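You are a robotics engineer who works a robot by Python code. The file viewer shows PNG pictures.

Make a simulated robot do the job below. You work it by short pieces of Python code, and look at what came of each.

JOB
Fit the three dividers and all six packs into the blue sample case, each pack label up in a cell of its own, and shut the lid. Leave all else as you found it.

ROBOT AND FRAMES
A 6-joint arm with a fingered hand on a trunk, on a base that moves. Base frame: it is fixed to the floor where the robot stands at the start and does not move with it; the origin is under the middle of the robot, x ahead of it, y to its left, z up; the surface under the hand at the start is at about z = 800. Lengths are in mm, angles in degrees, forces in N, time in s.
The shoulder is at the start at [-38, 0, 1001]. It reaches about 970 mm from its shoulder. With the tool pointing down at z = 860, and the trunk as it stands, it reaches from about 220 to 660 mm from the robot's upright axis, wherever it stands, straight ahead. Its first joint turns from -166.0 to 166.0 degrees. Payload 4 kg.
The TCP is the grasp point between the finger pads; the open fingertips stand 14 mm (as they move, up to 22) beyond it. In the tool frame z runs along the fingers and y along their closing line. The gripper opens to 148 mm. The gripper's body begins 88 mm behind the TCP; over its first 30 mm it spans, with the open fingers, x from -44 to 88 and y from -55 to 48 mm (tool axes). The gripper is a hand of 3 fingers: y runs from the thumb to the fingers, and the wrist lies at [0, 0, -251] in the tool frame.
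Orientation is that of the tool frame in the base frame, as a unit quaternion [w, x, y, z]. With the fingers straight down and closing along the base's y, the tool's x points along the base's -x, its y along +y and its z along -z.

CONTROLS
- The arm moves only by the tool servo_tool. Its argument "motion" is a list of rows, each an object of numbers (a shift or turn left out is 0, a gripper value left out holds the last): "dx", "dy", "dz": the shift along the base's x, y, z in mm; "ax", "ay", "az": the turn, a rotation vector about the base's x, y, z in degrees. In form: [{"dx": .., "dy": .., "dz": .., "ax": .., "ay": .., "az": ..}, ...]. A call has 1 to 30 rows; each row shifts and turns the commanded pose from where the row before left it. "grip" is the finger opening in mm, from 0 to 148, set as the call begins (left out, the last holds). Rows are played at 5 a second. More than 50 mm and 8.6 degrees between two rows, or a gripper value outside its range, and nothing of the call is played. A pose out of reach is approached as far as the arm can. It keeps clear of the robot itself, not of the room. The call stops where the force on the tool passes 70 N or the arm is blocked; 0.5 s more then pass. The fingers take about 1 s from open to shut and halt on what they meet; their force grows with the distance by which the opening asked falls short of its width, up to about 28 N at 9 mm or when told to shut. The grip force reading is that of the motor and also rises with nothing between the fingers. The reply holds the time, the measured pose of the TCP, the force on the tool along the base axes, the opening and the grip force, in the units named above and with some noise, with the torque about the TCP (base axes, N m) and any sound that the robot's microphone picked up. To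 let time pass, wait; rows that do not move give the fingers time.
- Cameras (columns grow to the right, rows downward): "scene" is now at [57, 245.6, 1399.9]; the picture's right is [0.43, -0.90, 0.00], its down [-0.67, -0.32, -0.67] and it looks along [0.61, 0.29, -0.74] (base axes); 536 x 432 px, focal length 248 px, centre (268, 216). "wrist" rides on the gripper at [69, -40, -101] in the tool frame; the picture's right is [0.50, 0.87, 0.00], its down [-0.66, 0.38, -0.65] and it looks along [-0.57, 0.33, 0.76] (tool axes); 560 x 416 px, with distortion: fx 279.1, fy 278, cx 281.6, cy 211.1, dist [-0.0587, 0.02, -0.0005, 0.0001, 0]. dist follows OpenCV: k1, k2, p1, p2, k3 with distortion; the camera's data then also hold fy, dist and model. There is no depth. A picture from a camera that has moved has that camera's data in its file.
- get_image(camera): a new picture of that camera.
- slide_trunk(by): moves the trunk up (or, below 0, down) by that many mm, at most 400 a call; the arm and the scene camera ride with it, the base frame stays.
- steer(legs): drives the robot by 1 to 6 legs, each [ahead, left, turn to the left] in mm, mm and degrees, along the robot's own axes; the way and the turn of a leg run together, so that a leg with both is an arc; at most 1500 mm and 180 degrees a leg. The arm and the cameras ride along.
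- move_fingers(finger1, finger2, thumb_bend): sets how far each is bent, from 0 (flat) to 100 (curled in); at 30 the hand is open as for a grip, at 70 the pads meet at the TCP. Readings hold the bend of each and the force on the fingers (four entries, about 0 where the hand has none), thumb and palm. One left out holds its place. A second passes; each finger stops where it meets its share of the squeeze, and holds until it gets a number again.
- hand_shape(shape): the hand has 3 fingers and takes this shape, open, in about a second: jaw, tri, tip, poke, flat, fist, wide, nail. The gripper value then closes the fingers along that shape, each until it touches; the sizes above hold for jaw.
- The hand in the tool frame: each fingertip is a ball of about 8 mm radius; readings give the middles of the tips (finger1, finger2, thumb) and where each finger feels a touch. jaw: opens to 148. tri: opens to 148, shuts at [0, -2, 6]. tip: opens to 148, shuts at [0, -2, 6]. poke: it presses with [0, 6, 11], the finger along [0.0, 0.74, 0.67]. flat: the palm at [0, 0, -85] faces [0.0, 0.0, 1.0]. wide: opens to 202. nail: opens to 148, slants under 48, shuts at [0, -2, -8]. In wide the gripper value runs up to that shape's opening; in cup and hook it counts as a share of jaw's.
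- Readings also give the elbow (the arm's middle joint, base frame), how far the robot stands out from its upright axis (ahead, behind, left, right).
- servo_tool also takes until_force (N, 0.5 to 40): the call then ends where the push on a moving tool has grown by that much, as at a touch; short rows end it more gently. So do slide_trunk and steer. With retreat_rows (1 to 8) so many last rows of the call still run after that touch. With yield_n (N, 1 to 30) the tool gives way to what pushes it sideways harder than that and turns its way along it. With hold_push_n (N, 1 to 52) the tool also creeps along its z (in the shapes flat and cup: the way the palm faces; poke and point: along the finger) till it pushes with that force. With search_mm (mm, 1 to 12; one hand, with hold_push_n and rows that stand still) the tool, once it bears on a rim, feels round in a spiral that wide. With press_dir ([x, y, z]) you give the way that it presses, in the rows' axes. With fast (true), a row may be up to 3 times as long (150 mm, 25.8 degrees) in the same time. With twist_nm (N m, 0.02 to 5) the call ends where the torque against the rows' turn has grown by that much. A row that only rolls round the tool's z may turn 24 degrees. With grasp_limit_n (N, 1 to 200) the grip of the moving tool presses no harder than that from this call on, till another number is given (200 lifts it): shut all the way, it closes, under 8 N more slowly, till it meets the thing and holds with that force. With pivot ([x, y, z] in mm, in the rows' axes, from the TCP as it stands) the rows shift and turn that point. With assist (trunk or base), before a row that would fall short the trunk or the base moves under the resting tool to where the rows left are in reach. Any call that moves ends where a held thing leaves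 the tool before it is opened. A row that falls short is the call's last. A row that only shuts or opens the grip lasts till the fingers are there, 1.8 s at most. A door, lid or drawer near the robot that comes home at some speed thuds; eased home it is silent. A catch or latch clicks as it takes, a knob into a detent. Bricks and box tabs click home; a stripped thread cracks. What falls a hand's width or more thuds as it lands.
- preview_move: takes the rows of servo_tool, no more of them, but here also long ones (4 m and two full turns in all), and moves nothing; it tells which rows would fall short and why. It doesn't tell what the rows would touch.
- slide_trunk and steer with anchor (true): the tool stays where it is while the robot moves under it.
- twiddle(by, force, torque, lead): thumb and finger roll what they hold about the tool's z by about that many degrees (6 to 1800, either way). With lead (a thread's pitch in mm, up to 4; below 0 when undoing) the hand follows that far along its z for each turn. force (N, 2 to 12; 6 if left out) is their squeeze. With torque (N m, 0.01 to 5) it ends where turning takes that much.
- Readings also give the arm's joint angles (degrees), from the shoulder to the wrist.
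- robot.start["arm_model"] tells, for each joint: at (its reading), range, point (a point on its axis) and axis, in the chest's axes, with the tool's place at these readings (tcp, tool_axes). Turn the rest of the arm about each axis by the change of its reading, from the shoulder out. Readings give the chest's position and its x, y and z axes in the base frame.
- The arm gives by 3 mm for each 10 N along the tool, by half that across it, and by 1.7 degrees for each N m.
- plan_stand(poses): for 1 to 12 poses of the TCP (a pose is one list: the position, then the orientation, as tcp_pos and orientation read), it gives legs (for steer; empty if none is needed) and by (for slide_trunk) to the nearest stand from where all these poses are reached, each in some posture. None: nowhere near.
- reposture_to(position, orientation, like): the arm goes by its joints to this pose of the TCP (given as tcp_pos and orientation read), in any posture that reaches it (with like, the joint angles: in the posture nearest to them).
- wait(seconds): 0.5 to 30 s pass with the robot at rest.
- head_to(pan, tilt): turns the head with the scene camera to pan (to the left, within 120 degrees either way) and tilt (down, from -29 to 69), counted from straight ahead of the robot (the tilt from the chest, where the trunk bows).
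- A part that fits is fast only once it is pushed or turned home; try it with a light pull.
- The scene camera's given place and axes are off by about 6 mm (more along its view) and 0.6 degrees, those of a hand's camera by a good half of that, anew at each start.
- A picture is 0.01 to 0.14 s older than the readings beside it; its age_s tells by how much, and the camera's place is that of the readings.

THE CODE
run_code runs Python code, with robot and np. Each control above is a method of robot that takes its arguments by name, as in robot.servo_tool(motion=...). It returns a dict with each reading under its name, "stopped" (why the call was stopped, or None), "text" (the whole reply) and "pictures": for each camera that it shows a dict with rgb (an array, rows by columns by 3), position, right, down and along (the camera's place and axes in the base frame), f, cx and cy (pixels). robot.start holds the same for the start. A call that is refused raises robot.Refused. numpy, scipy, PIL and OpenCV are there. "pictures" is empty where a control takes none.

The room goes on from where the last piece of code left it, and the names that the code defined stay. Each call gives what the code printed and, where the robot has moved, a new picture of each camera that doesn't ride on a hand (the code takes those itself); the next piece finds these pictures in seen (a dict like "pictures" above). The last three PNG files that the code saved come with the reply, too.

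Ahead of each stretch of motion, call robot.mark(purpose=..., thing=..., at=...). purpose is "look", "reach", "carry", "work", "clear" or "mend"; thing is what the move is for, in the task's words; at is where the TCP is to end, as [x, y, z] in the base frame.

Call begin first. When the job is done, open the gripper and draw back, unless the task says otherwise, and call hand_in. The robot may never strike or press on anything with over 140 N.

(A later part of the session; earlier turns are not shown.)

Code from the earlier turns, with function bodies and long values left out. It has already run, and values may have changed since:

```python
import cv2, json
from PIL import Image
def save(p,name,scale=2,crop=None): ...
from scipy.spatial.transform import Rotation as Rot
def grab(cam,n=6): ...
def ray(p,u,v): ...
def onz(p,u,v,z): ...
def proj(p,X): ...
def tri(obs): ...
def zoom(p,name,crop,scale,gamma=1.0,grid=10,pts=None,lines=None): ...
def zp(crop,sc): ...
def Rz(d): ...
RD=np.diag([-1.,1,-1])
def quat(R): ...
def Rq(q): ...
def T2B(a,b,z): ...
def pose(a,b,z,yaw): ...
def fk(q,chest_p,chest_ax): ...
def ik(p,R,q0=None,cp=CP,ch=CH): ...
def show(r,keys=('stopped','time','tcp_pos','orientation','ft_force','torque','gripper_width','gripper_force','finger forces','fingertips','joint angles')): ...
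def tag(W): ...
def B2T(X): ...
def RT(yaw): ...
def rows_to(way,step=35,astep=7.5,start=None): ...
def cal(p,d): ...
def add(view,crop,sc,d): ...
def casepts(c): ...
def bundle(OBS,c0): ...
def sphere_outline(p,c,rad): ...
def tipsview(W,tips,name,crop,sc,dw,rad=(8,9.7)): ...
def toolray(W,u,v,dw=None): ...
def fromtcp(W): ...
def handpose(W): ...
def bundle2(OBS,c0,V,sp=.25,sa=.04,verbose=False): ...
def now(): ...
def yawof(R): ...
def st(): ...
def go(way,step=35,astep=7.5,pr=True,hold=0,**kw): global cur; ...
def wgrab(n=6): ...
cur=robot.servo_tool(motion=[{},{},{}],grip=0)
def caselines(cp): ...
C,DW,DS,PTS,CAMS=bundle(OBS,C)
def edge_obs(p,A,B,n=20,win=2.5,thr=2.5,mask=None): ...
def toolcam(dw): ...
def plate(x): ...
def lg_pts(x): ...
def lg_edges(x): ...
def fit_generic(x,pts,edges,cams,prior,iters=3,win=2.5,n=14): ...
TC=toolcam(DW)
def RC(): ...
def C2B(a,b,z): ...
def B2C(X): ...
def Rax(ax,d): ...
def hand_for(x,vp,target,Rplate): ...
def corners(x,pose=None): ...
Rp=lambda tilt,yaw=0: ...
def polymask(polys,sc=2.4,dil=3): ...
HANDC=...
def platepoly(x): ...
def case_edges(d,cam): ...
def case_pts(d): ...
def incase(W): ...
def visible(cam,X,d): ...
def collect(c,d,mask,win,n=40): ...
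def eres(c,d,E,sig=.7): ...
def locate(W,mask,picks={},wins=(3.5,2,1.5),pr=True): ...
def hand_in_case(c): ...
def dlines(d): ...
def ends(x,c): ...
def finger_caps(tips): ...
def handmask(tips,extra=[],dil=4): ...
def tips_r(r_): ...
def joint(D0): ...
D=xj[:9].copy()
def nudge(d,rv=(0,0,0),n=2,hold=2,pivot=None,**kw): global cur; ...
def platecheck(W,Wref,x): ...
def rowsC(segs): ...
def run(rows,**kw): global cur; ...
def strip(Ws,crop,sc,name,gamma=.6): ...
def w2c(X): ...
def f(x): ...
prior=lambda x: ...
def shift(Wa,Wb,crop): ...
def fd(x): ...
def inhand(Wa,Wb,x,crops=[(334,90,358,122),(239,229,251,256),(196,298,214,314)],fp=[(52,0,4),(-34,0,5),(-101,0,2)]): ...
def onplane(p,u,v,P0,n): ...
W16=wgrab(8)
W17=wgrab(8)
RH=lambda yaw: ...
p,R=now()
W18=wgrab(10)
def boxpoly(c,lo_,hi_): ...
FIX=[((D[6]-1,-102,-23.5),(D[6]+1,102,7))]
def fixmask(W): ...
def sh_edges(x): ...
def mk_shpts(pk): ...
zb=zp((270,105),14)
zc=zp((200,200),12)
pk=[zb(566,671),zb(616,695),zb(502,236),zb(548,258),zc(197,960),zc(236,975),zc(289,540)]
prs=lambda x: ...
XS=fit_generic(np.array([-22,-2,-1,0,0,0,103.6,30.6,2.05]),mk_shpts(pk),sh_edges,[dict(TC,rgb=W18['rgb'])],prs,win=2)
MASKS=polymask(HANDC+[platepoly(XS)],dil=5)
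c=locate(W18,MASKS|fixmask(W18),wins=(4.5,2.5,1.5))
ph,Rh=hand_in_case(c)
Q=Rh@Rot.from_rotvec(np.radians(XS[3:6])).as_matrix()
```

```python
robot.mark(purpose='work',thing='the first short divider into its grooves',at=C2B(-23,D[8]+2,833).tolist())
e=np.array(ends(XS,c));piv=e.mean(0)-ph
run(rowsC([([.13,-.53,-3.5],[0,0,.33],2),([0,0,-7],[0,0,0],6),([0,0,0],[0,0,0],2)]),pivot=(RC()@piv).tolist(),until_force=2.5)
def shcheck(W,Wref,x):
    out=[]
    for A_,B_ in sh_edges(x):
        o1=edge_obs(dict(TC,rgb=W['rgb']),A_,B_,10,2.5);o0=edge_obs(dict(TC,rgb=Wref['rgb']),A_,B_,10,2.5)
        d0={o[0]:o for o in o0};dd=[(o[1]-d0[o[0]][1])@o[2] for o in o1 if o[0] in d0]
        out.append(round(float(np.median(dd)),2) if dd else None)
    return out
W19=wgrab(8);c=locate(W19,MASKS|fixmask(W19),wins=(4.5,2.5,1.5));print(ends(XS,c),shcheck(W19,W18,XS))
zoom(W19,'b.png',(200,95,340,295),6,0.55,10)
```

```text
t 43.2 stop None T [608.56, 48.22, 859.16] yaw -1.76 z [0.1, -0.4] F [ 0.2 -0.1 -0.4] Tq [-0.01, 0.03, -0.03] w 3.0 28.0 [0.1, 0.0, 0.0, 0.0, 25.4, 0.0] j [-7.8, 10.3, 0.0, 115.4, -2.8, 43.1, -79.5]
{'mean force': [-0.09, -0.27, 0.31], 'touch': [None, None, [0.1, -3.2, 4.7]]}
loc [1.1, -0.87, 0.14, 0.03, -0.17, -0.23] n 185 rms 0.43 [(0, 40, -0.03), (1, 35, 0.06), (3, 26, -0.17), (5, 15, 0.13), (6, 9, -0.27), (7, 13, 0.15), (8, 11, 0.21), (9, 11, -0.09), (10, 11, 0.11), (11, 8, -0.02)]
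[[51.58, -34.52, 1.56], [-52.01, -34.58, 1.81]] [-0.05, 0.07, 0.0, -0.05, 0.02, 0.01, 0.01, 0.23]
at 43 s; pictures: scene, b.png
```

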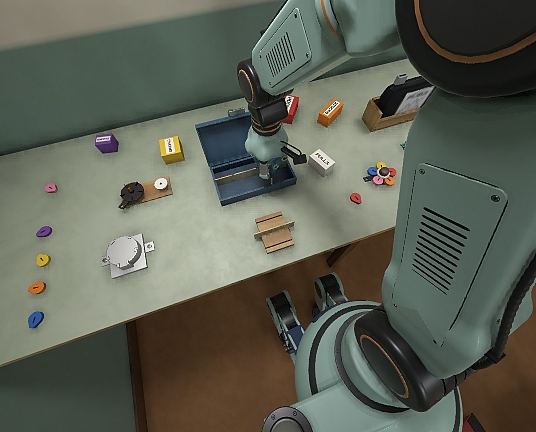

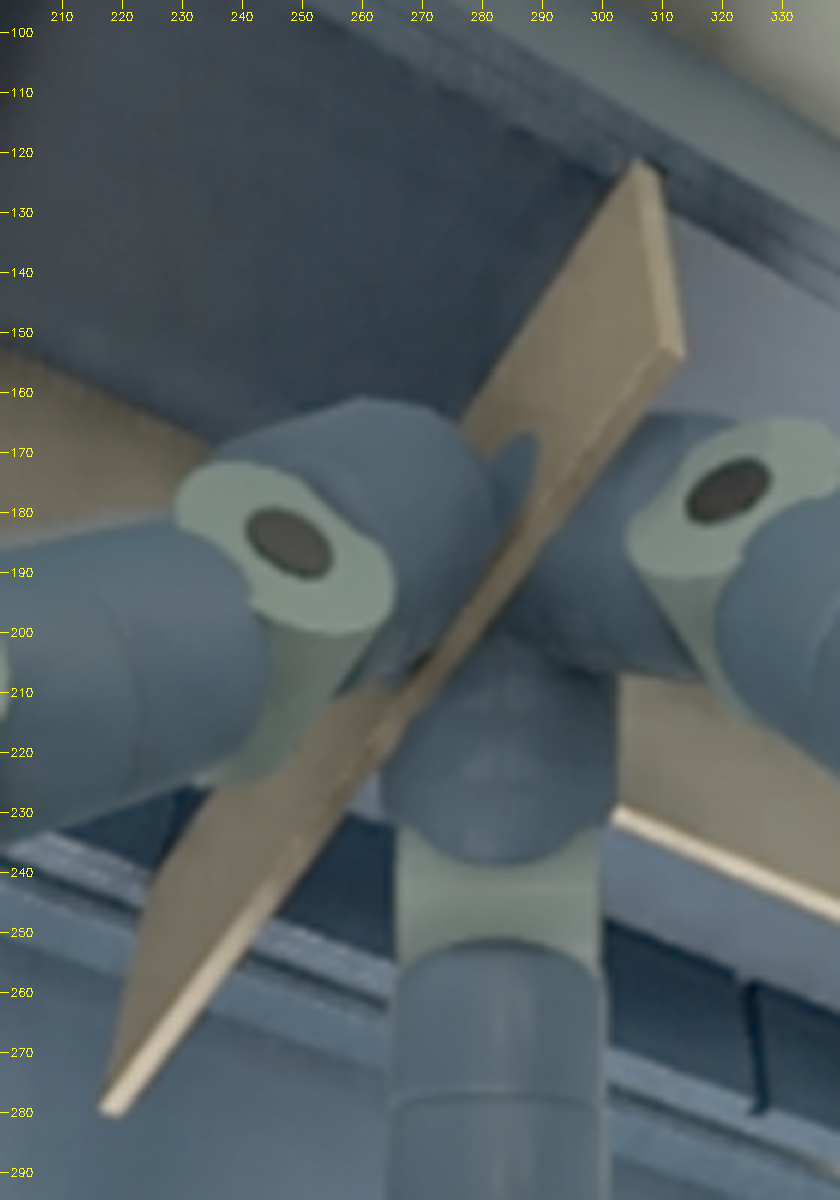

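```python
run(rowsC([([.2,.45,-.4],[0,0,0],2),([0,0,-4.6],[0,0,0],6),([0,0,0],[0,0,0],2)]),until_force=2.5)
W20=wgrab(8);c=locate(W20,MASKS|fixmask(W20),wins=(4.5,2.5,1.5));ck=shcheck(W20,W18,XS);e=np.array(ends(XS,c));print(e,ck)
if cur['stopped'] is None and max(abs(v) for v in ck[:7] if v is not None)<.5 and e[:,2].max()<-2.3:
    run(rowsC([([0,0,-15],[0,0,0],5),([0,0,-7.5],[0,0,0],8),([0,0,0],[0,0,0],2)]),until_force=5)
    W20=wgrab(8);c=locate(W20,MASKS|fixmask(W20),wins=(4.5,2.5,1.5));print(ends(XS,c),shcheck(W20,W18,XS))
zoom(W20,'b.png',(100,20,500,320),3.3,0.55,20)
```

```text
t 45.6 stop stopped in row 9: the force on the tool changed by as much as was asked; the commanded pose now lies on the row's line, as far along as the tool got T [608.82, 47.98, 854.47] yaw -1.84 z [0.01, -0.38] F [ 0.3 -0.4  2.1] Tq [-0.0, 0.02, -0.03] w 3.1 28.2 [0.0, 0.1, 0.1, 0.0, 26.0, 0.1] j [-7.8, 10.8, 0.0, 115.4, -2.9, 42.7, -79.4]
{'touch': [None, None, [0.4, -3.8, 4.0]], 'stopped in row 9': "the force on the tool changed by as much as was asked; the commanded pose now lies on the row's line, as far along as the tool got"}
loc [1.24, -0.0, -0.09, -0.03, -0.07, -0.28] n 186 rms 0.38 [(0, 39, -0.03), (1, 37, 0.07), (3, 28, -0.19), (5, 13, 0.21), (6, 9, -0.3), (7, 13, 0.16), (8, 11, 0.19), (9, 11, -0.12), (10, 11, 0.08), (11, 8, -0.07)]
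[[ 52.1 -34.1  -2.4]
 [-51.4 -34.1  -2. ]] [0.23, 0.37, 0.07, 0.95, -1.39, 1.87, 0.16, -0.9]
at 46 s; pictures: scene, b.png
```

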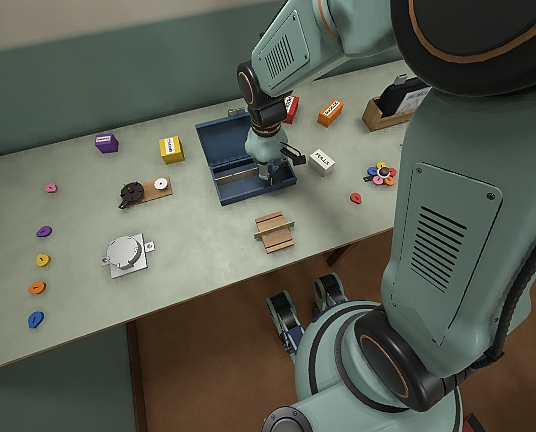

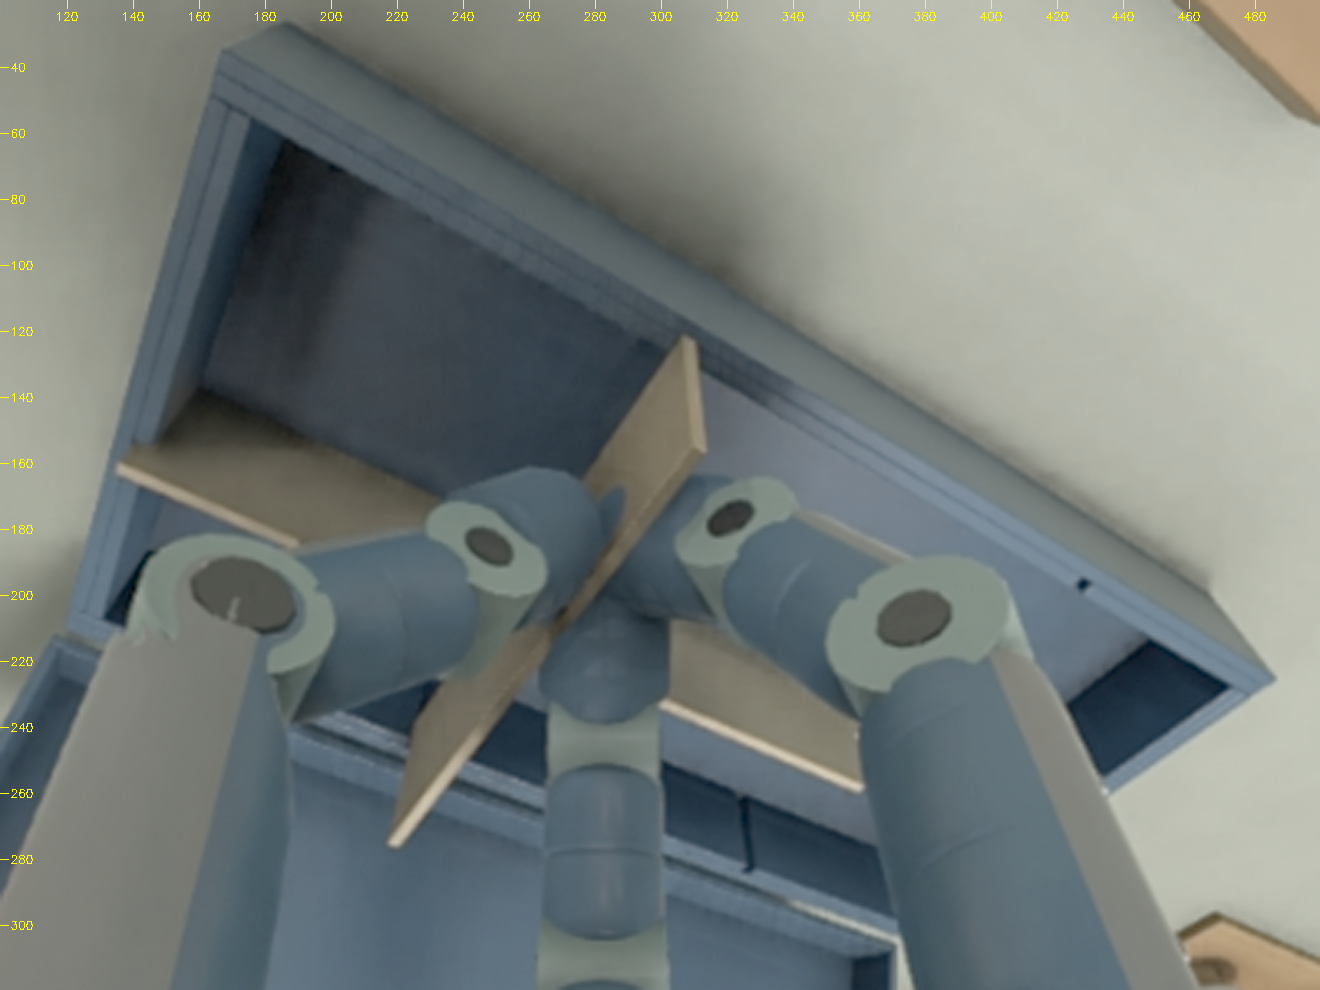

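```python
Wn=wgrab(30)
def strip2(Ws,crop,sc,name,lo_=20,hi_=130):
    x0,y0,x1,y1=crop
    Image.fromarray(np.hstack([cv2.resize(np.clip((W['rgb'][y0:y1,x0:x1].astype(float)-lo_)/(hi_-lo_)*255,0,255).astype(np.uint8),None,fx=sc,fy=sc,interpolation=cv2.INTER_CUBIC) for W in Ws])).save(name)
strip2([W18,W19,Wn],(292,104,322,140),15,'a.png',10,120)
strip2([W18,W19,Wn],(210,222,240,285),15,'b.png',10,160)
for W in(W18,W19,Wn):
    c=locate(W,MASKS|fixmask(W),wins=(4.5,2.5,1.5),pr=False)
    print(np.round(proj(c,np.array([[a_,D[8]+b_,0] for a_,b_ in((-52.1,-1.4),(-52.1,1.4),(-49.2,1.4),(-49.2,-1.4))])),1).tolist())
```

```text
[[302.2, 110.9], [306.7, 113.5], [303.7, 118.0], [299.2, 115.5]]
[[305.4, 120.0], [310.0, 122.8], [306.8, 127.5], [302.2, 124.8]]
[[305.7, 121.8], [310.5, 124.6], [307.2, 129.4], [302.4, 126.6]]
at 46 s; pictures: a.png, b.png
```

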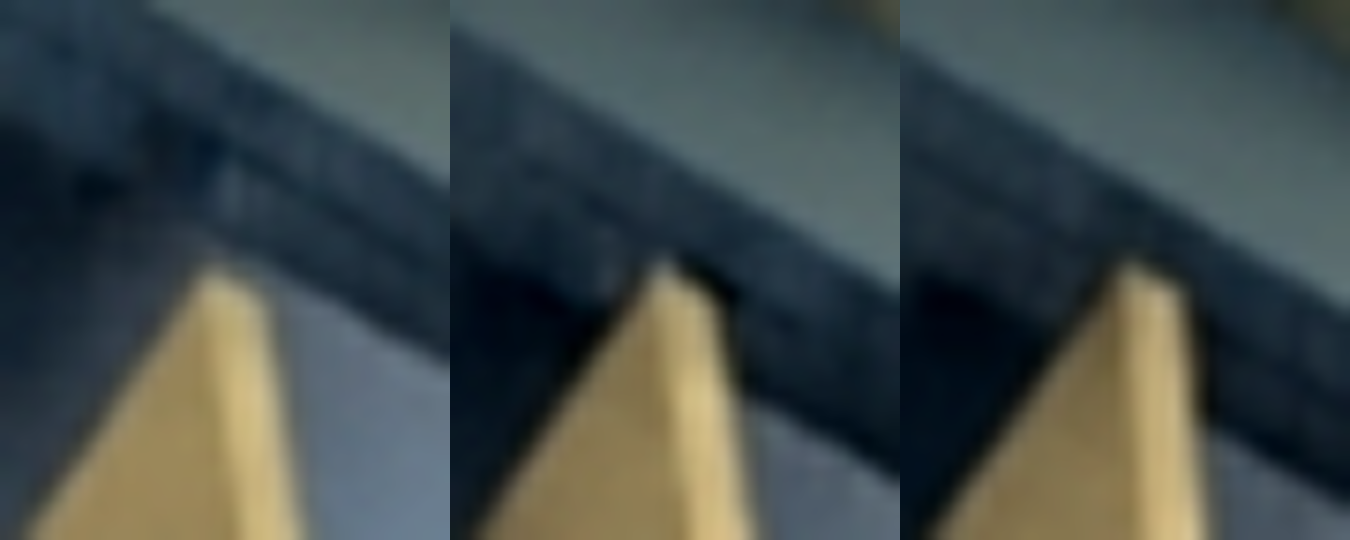

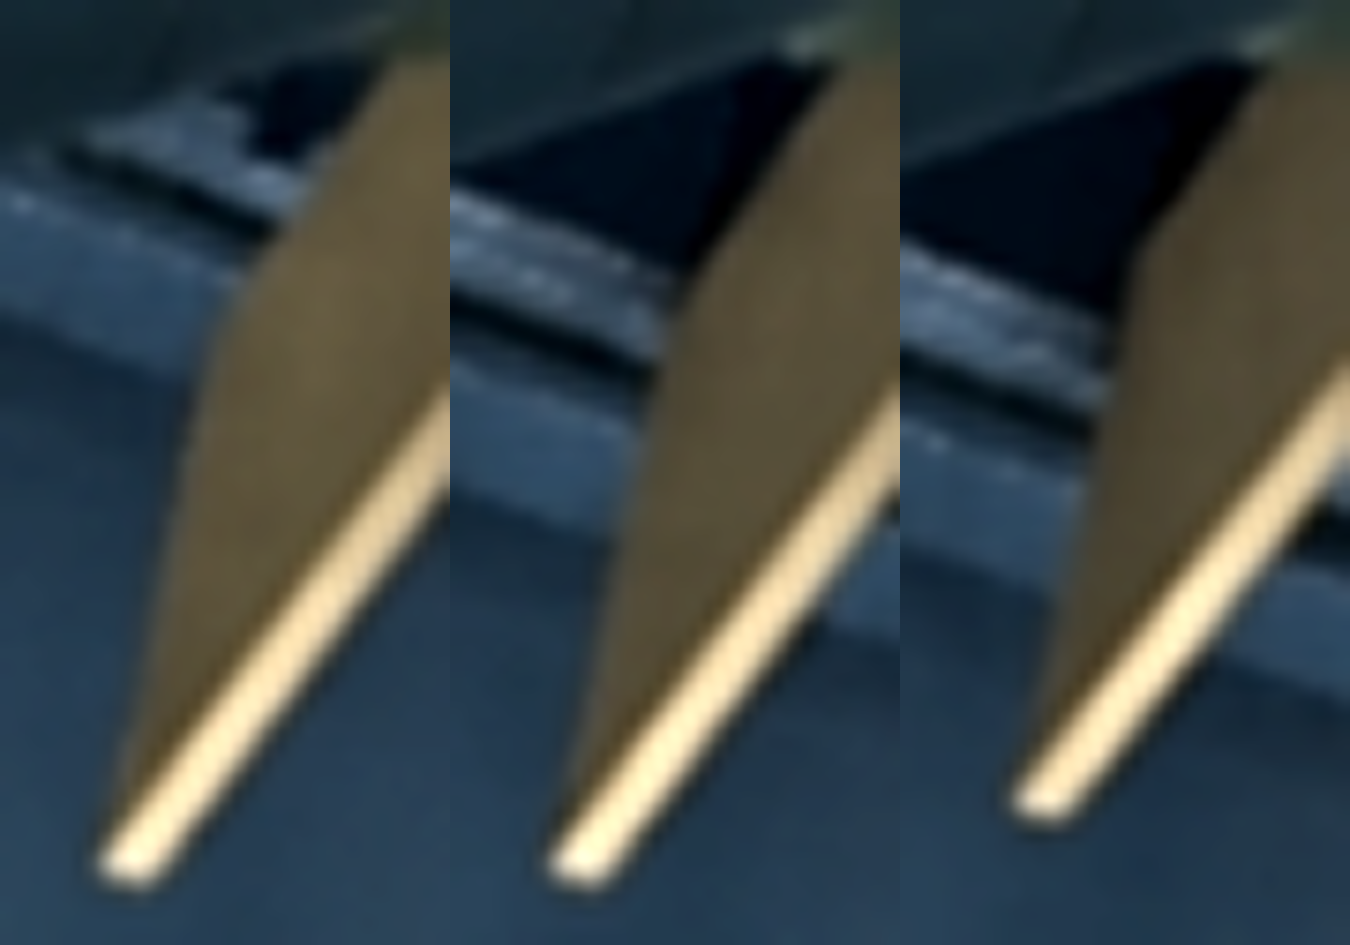

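```python
run(rowsC([([.45,.3,1.8],[0,0,0],3),([0,0,0],[0,0,0],2)]))
W21=wgrab(16);c=locate(W21,MASKS|fixmask(W21),wins=(4.5,2.5,1.5));ck=shcheck(W21,W18,XS);e=np.array(ends(XS,c));print(e,ck)
print(np.round(proj(c,np.array([[a_,D[8]+b_,0] for a_,b_ in((-52.1,-1.4),(-52.1,1.4),(-49.2,1.4),(-49.2,-1.4))])),1).tolist())
strip2([W19,Wn,W21],(292,104,322,140),15,'a.png',10,120)
strip2([W19,Wn,W21],(210,222,240,285),15,'b.png',10,160)
```

```text
t 46.6 stop None T [610.04, 49.35, 854.4] yaw -1.76 z [-0.01, -0.44] F [0.2 0.  0.5] Tq [-0.01, 0.04, -0.03] w 3.1 27.8 [0.0, 0.0, 0.1, 0.0, 25.9, 0.1] j [-7.9, 10.8, 0.0, 115.2, -2.9, 42.9, -79.3]
{'mean force': [-0.3, -0.48, 0.49], 'touch': [None, None, [0.6, -2.8, 4.2]]}
loc [0.7, 0.11, -1.46, -0.1, -0.1, -0.16] n 185 rms 0.38 [(0, 40, -0.03), (1, 34, 0.08), (3, 27, -0.16), (5, 13, 0.19), (6, 9, -0.23), (7, 14, 0.13), (8, 11, 0.21), (9, 12, -0.11), (10, 11, 0.12), (11, 8, -0.04)]
[[ 53.  -33.5  -1.2]
 [-50.5 -33.6  -0.9]] [0.07, 0.55, 0.54, 0.71, -1.05, 2.27, -1.06, -1.1]
[[305.5, 118.7], [310.3, 121.6], [307.0, 126.4], [302.3, 123.6]]
at 47 s; pictures: scene, a.png, b.png
```

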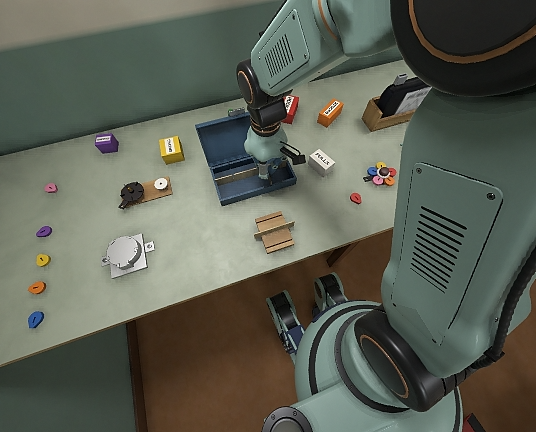

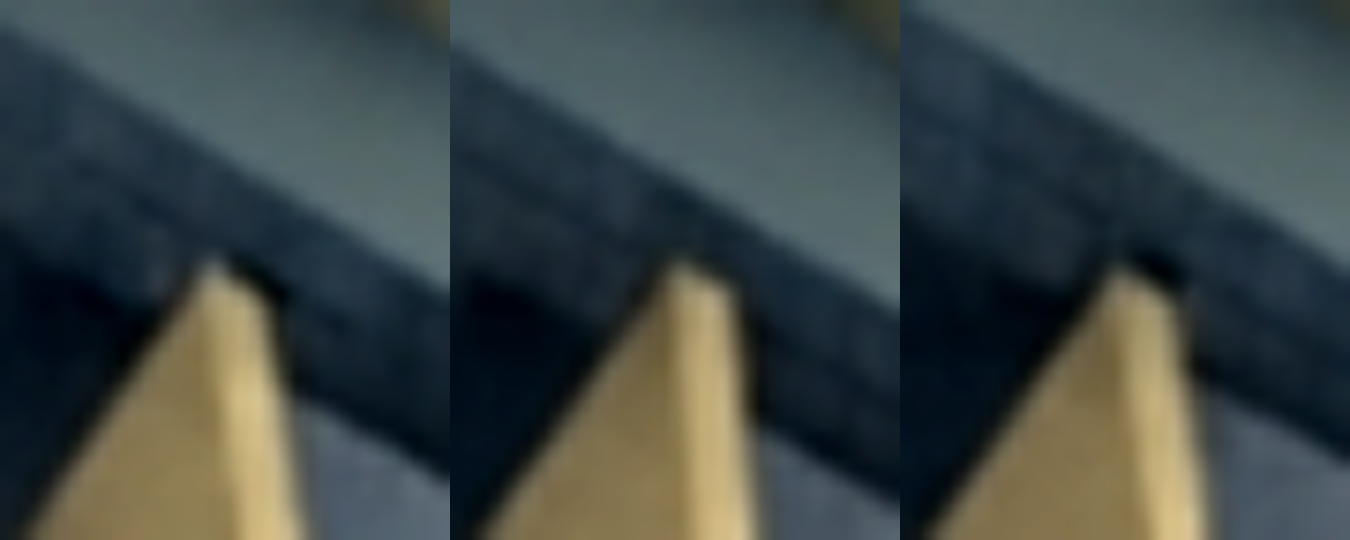

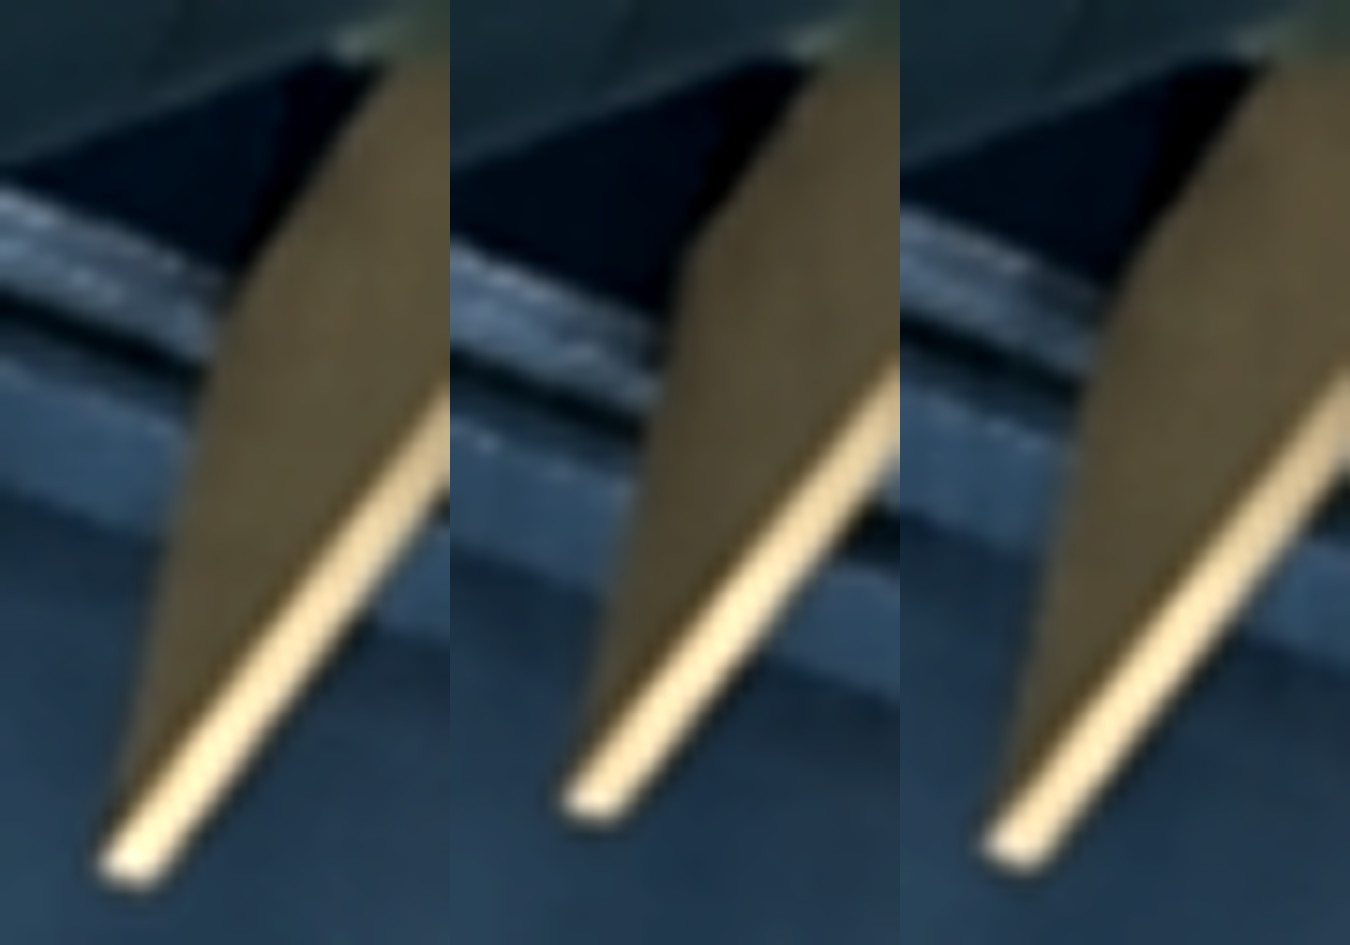

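```python
run(rowsC([([-.2,-.55,0],[0,0,0],2),([0,0,0],[0,0,0],1),([0,0,-4],[0,0,0],6),([0,0,0],[0,0,0],2)]),until_force=2.5)
W22=wgrab(16);c=locate(W22,MASKS|fixmask(W22),wins=(4.5,2.5,1.5));ck=shcheck(W22,W18,XS);e=np.array(ends(XS,c));print(e,ck)
print(np.round(proj(c,np.array([[a_,D[8]+b_,0] for a_,b_ in((-52.1,-1.4),(-52.1,1.4),(-49.2,1.4),(-49.2,-1.4))])),1).tolist())
strip2([W19,W21,W22],(292,104,322,140),15,'a.png',10,120)
strip2([W19,W21,W22],(210,222,240,285),15,'b.png',10,160)
```

```text
t 49.0 stop None T [609.43, 47.12, 851.94] yaw -1.70 z [0.07, -0.37] F [-1.   1.4 -0.4] Tq [0.0, 0.01, -0.02] w 3.1 27.7 [0.1, 0.0, 0.0, 0.0, 25.6, 0.0] j [-7.8, 11.1, 0.0, 115.4, -2.8, 42.3, -79.5]
{'mean force': [-0.73, -0.07, 0.66], 'touch': [None, None, [0.1, -2.9, 4.2]]}
loc [1.98, 0.11, 0.37, -0.03, -0.16, -0.16] n 192 rms 0.43 [(0, 39, -0.01), (1, 39, 0.08), (3, 28, -0.2), (5, 13, 0.19), (6, 10, -0.37), (7, 14, 0.16), (8, 12, 0.22), (9, 12, -0.09), (10, 11, 0.14), (11, 8, -0.06)]
[[ 52.9 -34.2  -5.1]
 [-50.7 -34.3  -4.9]] [0.17, 0.27, 0.17, 0.27, -0.26, -0.29, 0.07, 0.14]
[[307.2, 123.1], [312.0, 125.9], [308.6, 130.8], [303.8, 128.0]]
at 49 s; pictures: scene, a.png, b.png
```

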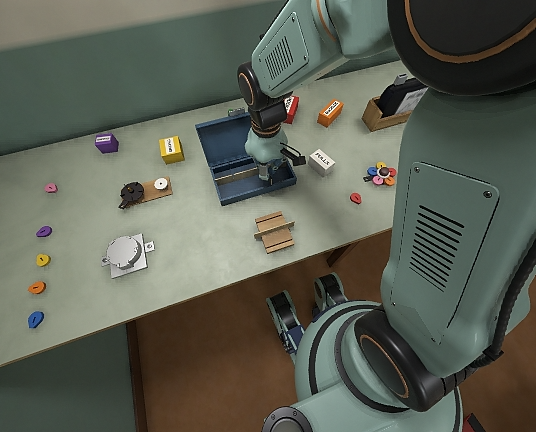

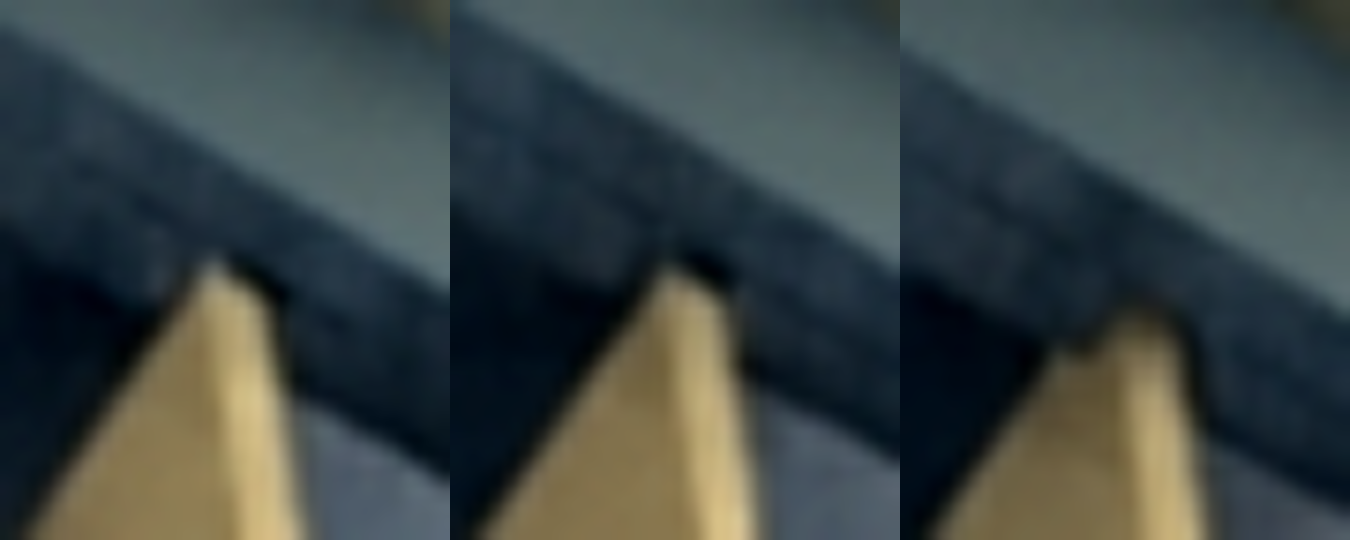

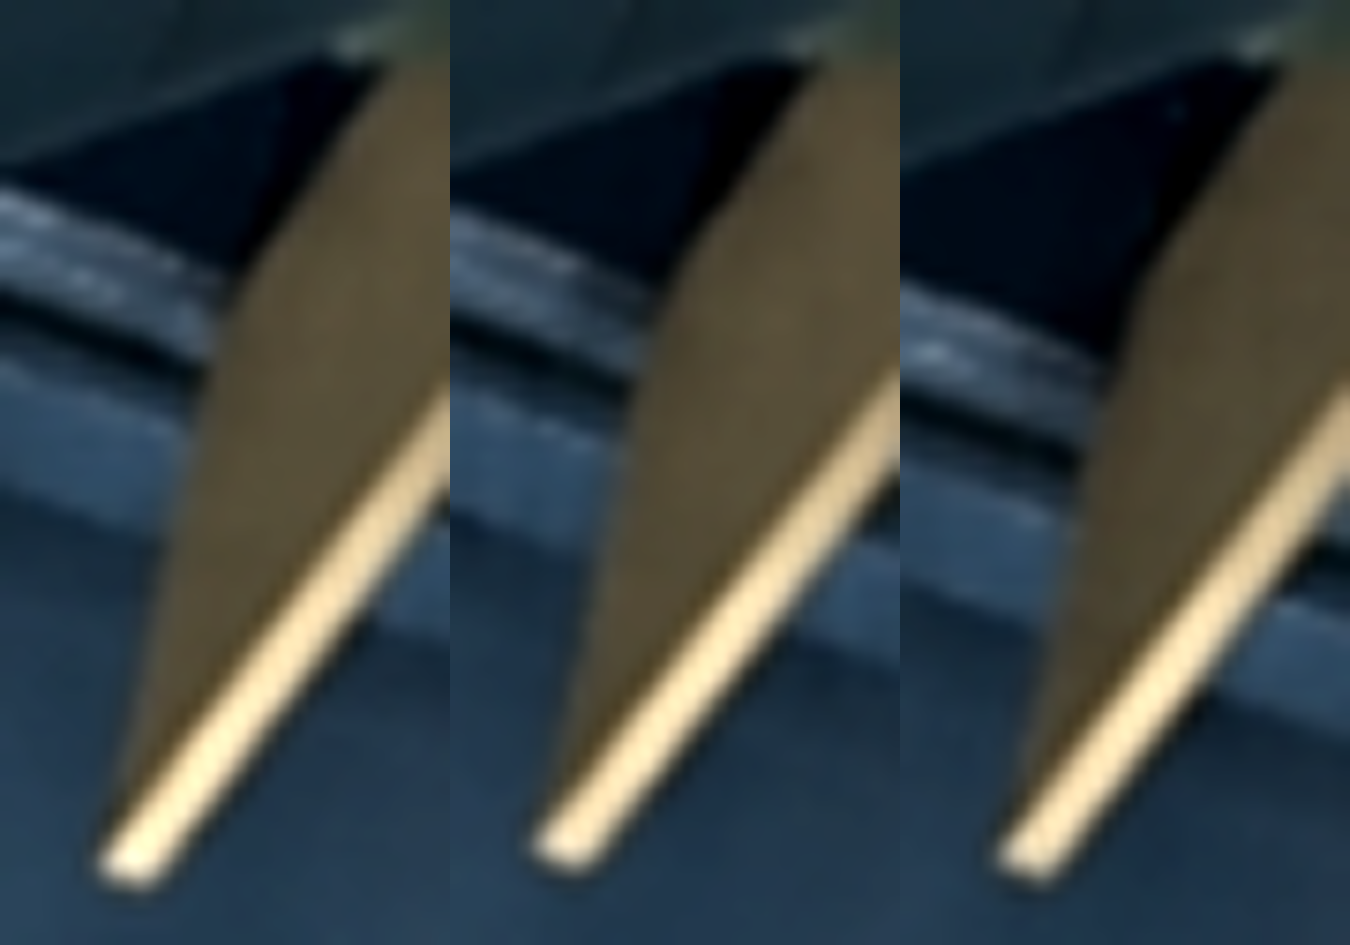

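```python
run(rowsC([([-.3,.1,-3],[0,0,0],1),([0,0,-12],[0,0,0],4),([0,0,-7],[0,0,0],7),([0,0,0],[0,0,0],2)]),until_force=5)
W23=wgrab(8);c=locate(W23,MASKS|fixmask(W23),wins=(4.5,2.5,1.5));print(ends(XS,c),shcheck(W23,W18,XS))
zoom(W23,'b.png',(80,20,530,340),3,0.55,20)
```

```text
t 52.1 stop stopped in row 13: the force on the tool changed by as much as was asked; the commanded pose now lies on the row's line, as far along as the tool got T [609.97, 47.77, 830.09] yaw -1.72 z [0.04, -0.4] F [-0.3 -0.3  0.6] Tq [-0.01, 0.02, -0.02] w 3.5 28.5 [0.0, 0.0, 0.0, 0.1, 26.2, 0.0] j [-7.8, 13.2, 0.0, 116.3, -3.0, 39.3, -79.3]
{'touch': [None, None, [-0.4, -2.6, 3.9]], 'stopped in row 13': "the force on the tool changed by as much as was asked; the commanded pose now lies on the row's line, as far along as the tool got"}
loc [1.94, 0.83, -1.94, -0.05, -0.18, -0.18] n 182 rms 0.49 [(0, 33, -0.07), (1, 35, 0.13), (3, 27, -0.37), (5, 9, 0.28), (6, 10, -0.48), (7, 14, 0.18), (8, 16, 0.16), (9, 12, -0.11), (10, 12, 0.16), (11, 8, -0.14)]
[[52.64, -34.13, -24.72], [-50.94, -34.17, -24.47]] [0.11, 0.36, -0.14, 0.38, 0.5, 0.25, 0.41, 0.17]
at 52 s; pictures: scene, b.png
```

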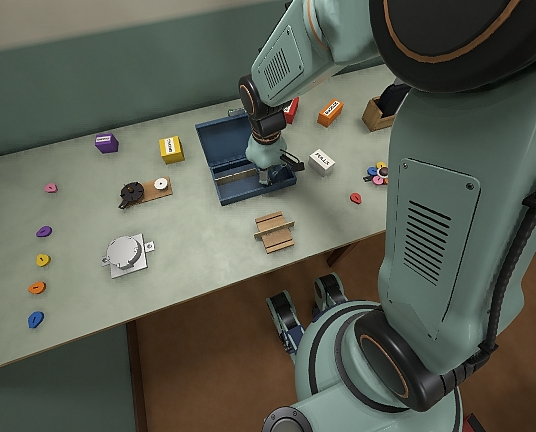

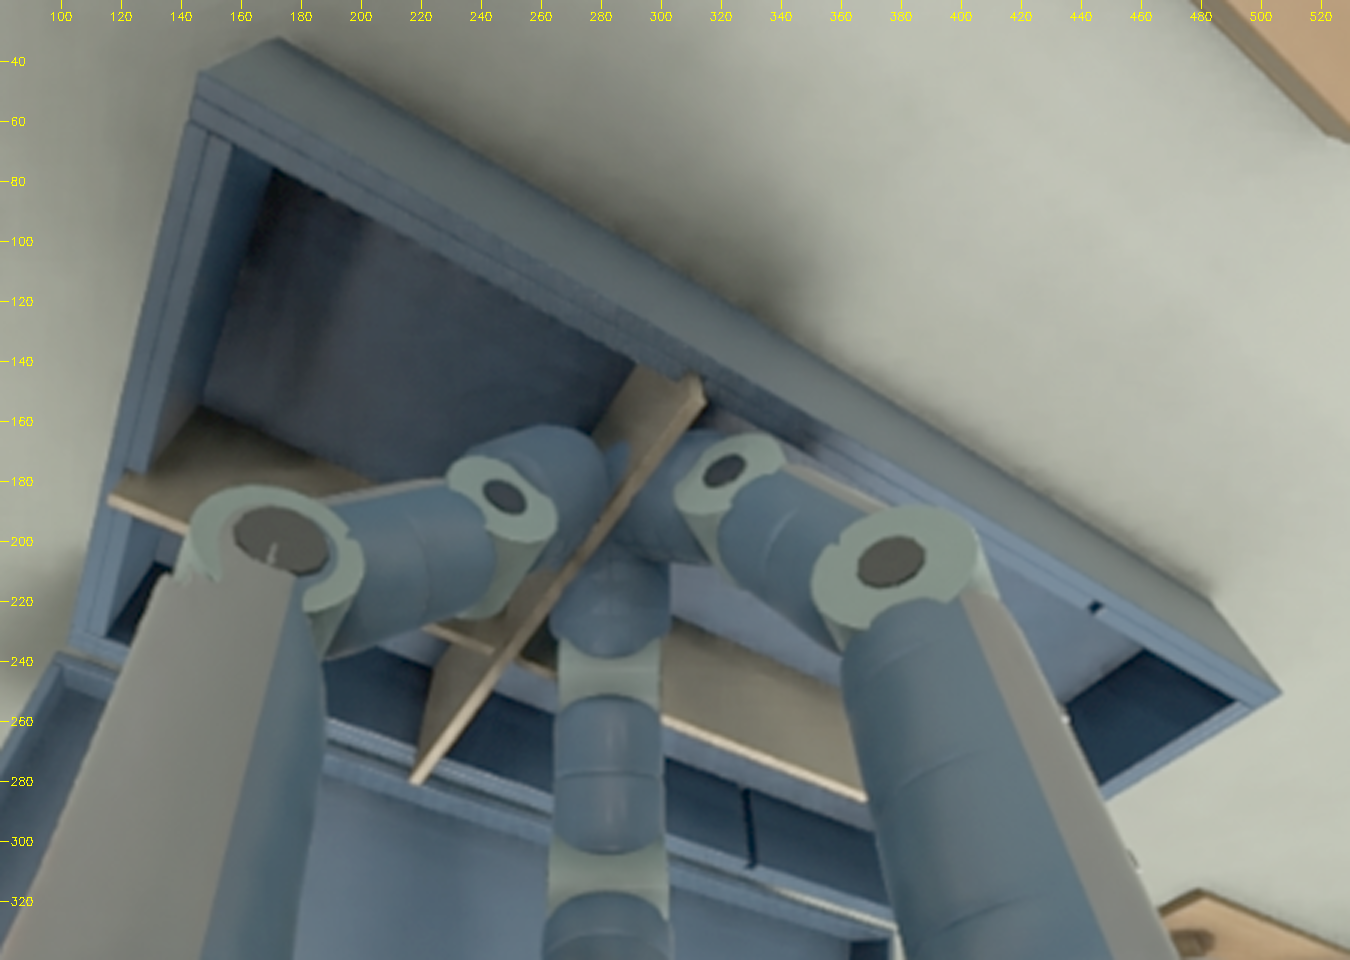

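```python
FIX.append(((-52,D[8]-1,-23.5),(52,D[8]+1,7)))
robot.mark(purpose='clear',thing='the first short divider',at=C2B(-23,-32,862).tolist())
run([{}],grip=13)
p,R=now()
robot.mark(purpose='reach',thing='the second short divider',at=T2B(461,62.7,832).tolist())
go([(p+[0,0,24],R,12),(p+T2B(-15,2,42),RH(8),25),(T2B(470,62,872),RT(80)),(T2B(461,62.7,852),RT(87.95),12)],astep=8.3,hold=1,grip=16)
W24=wgrab(8)
zoom(cal(W24,DW),'a.png',(0,0,560,416),2.4,0.7,20,lines=[[PTS['s2L'],PTS['s2R'],PTS['s2Rb']]]+caselines(casepts(C)))
```

```text
t 53.2 stop None T [609.83, 47.74, 829.89] yaw -1.71 z [0.04, -0.4] F [0.2 0.6 0.6] Tq [-0.05, -0.03, 0.02] w 11.8 0.1 [0.1, 0.8, 0.0, 0.1, 0.2, 0.0] j [-7.7, 13.2, 0.0, 116.4, -3.0, 39.3, -79.3]
{'mean force': [-0.41, -0.07, 1.24], 'touch': [None, [-30.5, 15.1, -3.8], None]}
t 56.3 stop None T [460.83, 62.1, 853.19] yaw 87.89 z [0.2, -0.07] F [ 0.5 -0.4 -0.6] Tq [-0.01, 0.0, -0.01] w 15.7 0.0 [0.0, 0.1, 0.0, 0.0, 0.0, 0.1] j [-14.5, -6.1, 0.0, 141.3, -5.4, 33.8, -160.2]
at 56 s; pictures: scene, a.png
```

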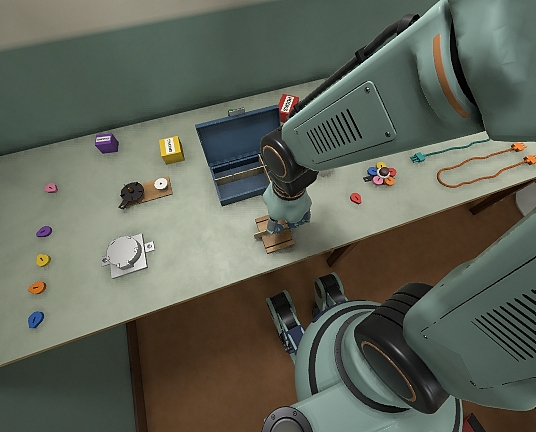

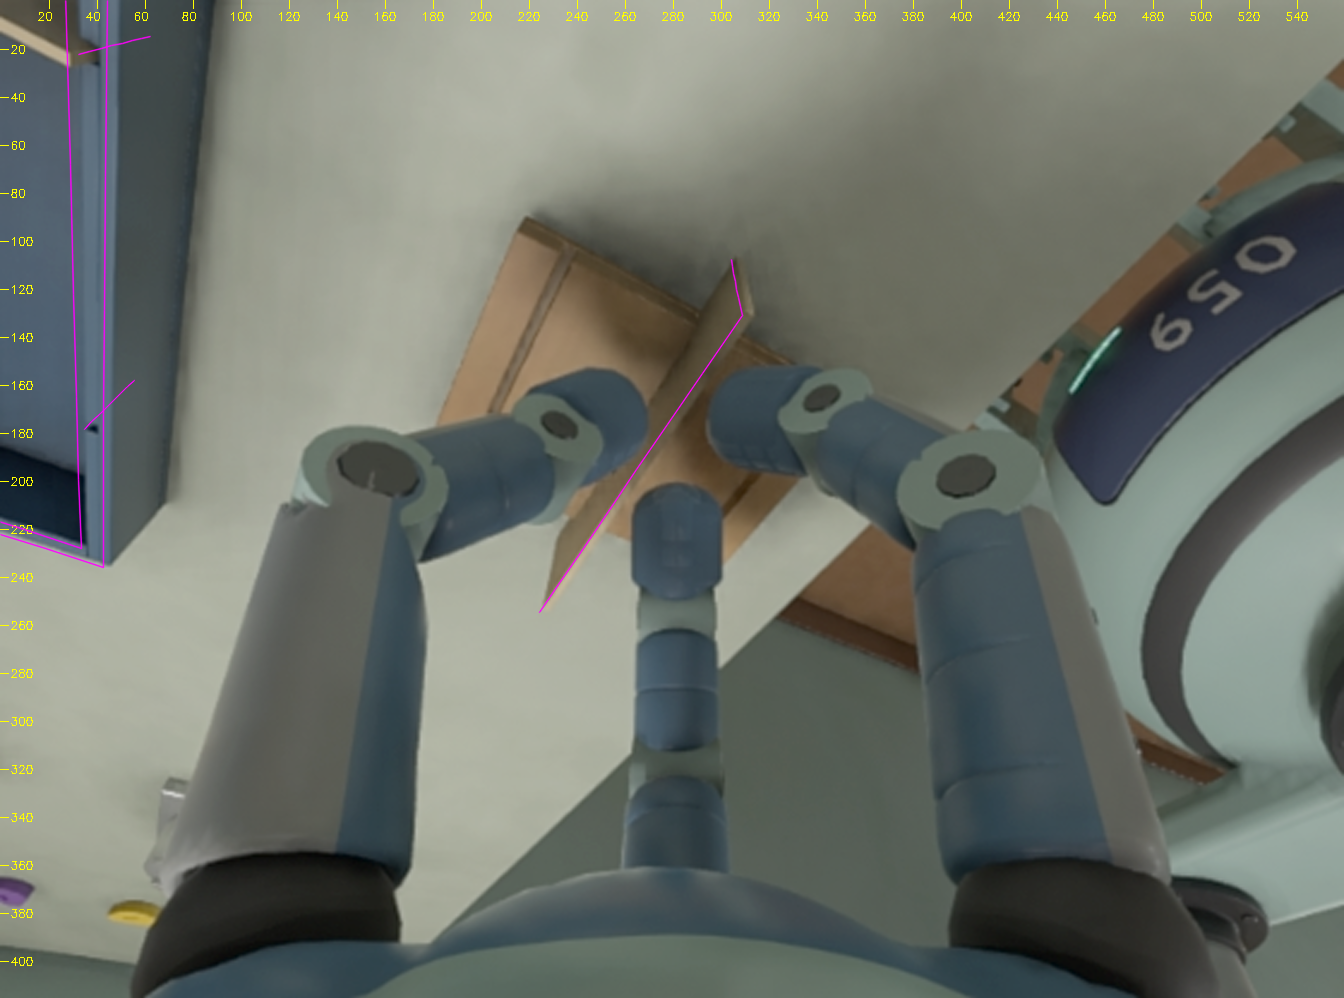

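```python
zt_=W24['tcp'][2]-832
q=[onz(TC,*zp((0,0),2.4)(*xy),zt_) for xy in((749,314),(544,610))];print(q)
y0=q[0][1]+(q[1][1]-q[0][1])*q[0][0]/(q[0][0]-q[1][0]);dy=y0+2.1;dx=q[0][0]-28;print(dx,dy)
d=W24['R']@np.array([dx,dy,zt_+0.3])
run(rowsC([(RC().T@d*[1,1,0]+[0,0,-5],[0,0,0],1),([0,0,d[2]+5],[0,0,0],2),([0,0,0],[0,0,0],1)]))
W25=wgrab(8)
run([{},{}],grip=0);print(cur['fingertips'])
W26=wgrab(8)
strip([W16,W25,W26],(205,105,330,290),3.6,'a.png')
```

```text
[array([28.8, -0.3, 21.2]), array([-74.1,  -0.5,  21.2])]
0.7965923890255908 1.7166128194253276
t 57.5 stop None T [460.68, 62.2, 831.72] yaw 87.76 z [0.18, -0.13] F [-0.8  0.5  0.3] Tq [0.02, 0.01, -0.01] w 15.7 0.1 [0.0, 0.0, 0.0, 0.1, 0.1, 0.0] j [-14.3, -2.8, 0.0, 142.8, -6.0, 29.0, -159.4]
t 58.8 stop None T [460.95, 62.19, 831.6] yaw 87.76 z [0.21, -0.14] F [ 0.7 -0.4 -1. ] Tq [-0.02, -0.01, 0.01] w 0.6 28.2 [0.0, 0.1, 0.1, 0.0, 27.5, 0.0] j [-14.3, -2.8, 0.0, 142.8, -6.1, 29.0, -159.4]
{'mean force': [0.29, -0.04, 0.24], 'touch': [None, None, [-0.6, -2.8, 5.5]]}
[[4.7, 4.8, 4.0], [-3.9, 4.8, 5.2], [0.0, -6.8, 5.0]]
at 59 s; pictures: scene, a.png
```

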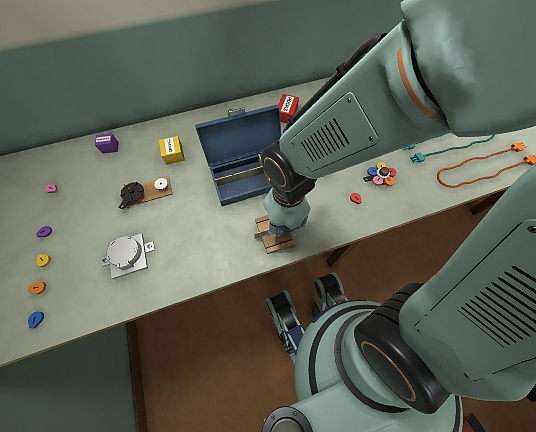

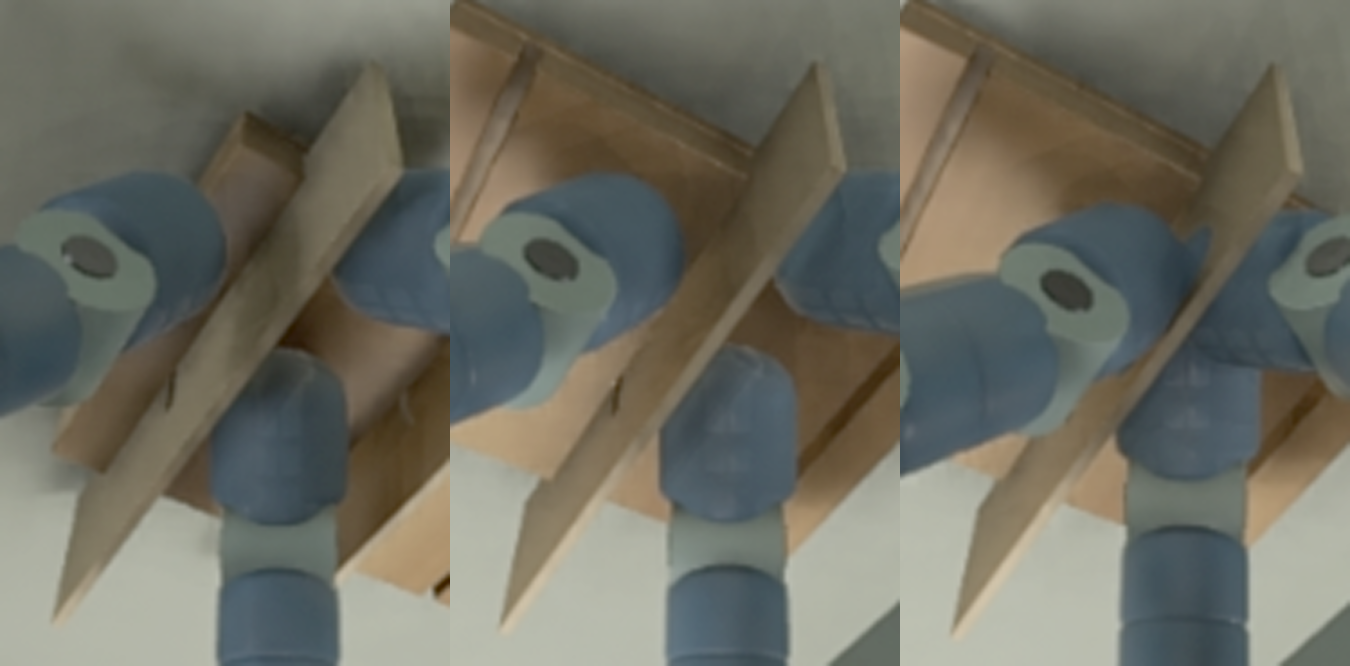

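```python
robot.mark(purpose='carry',thing='the second short divider',at=C2B(-23,D[7]+1.5,833).tolist())
p,R=now()
go([(p+T2B(0,0,20),R,7),(p+T2B(10,3,48),R,25),(C2B(-27,D[7],880),RH(8)),(C2B(-23,D[7]+1.3,868.5),RH(0),6)],astep=8.3,hold=2)
W27=wgrab(12)
zoom(cal(W27,DW),'a.png',(0,0,560,416),2.4,0.6,20,lines=caselines(casepts(C)))
zoom(W27,'b.png',(270,105,335,185),14,0.6,10)
zoom(W27,'c.png',(200,200,280,295),12,0.6,10)
```

```text
t 62.9 stop None T [609.03, 133.3, 868.89] yaw -1.86 z [0.08, 0.29] F [-0.5  0.5  0. ] Tq [0.0, 0.03, -0.01] w 0.6 27.8 [0.0, 0.0, 0.1, 0.1, 27.7, 0.0] j [-19.1, 11.9, 0.0, 111.3, -4.7, 46.1, -67.2]
{'mean force': [-0.17, -0.24, -0.42], 'touch': [None, None, [1.2, -2.7, 4.5]]}
at 63 s; pictures: scene, a.png, b.png, c.png
```

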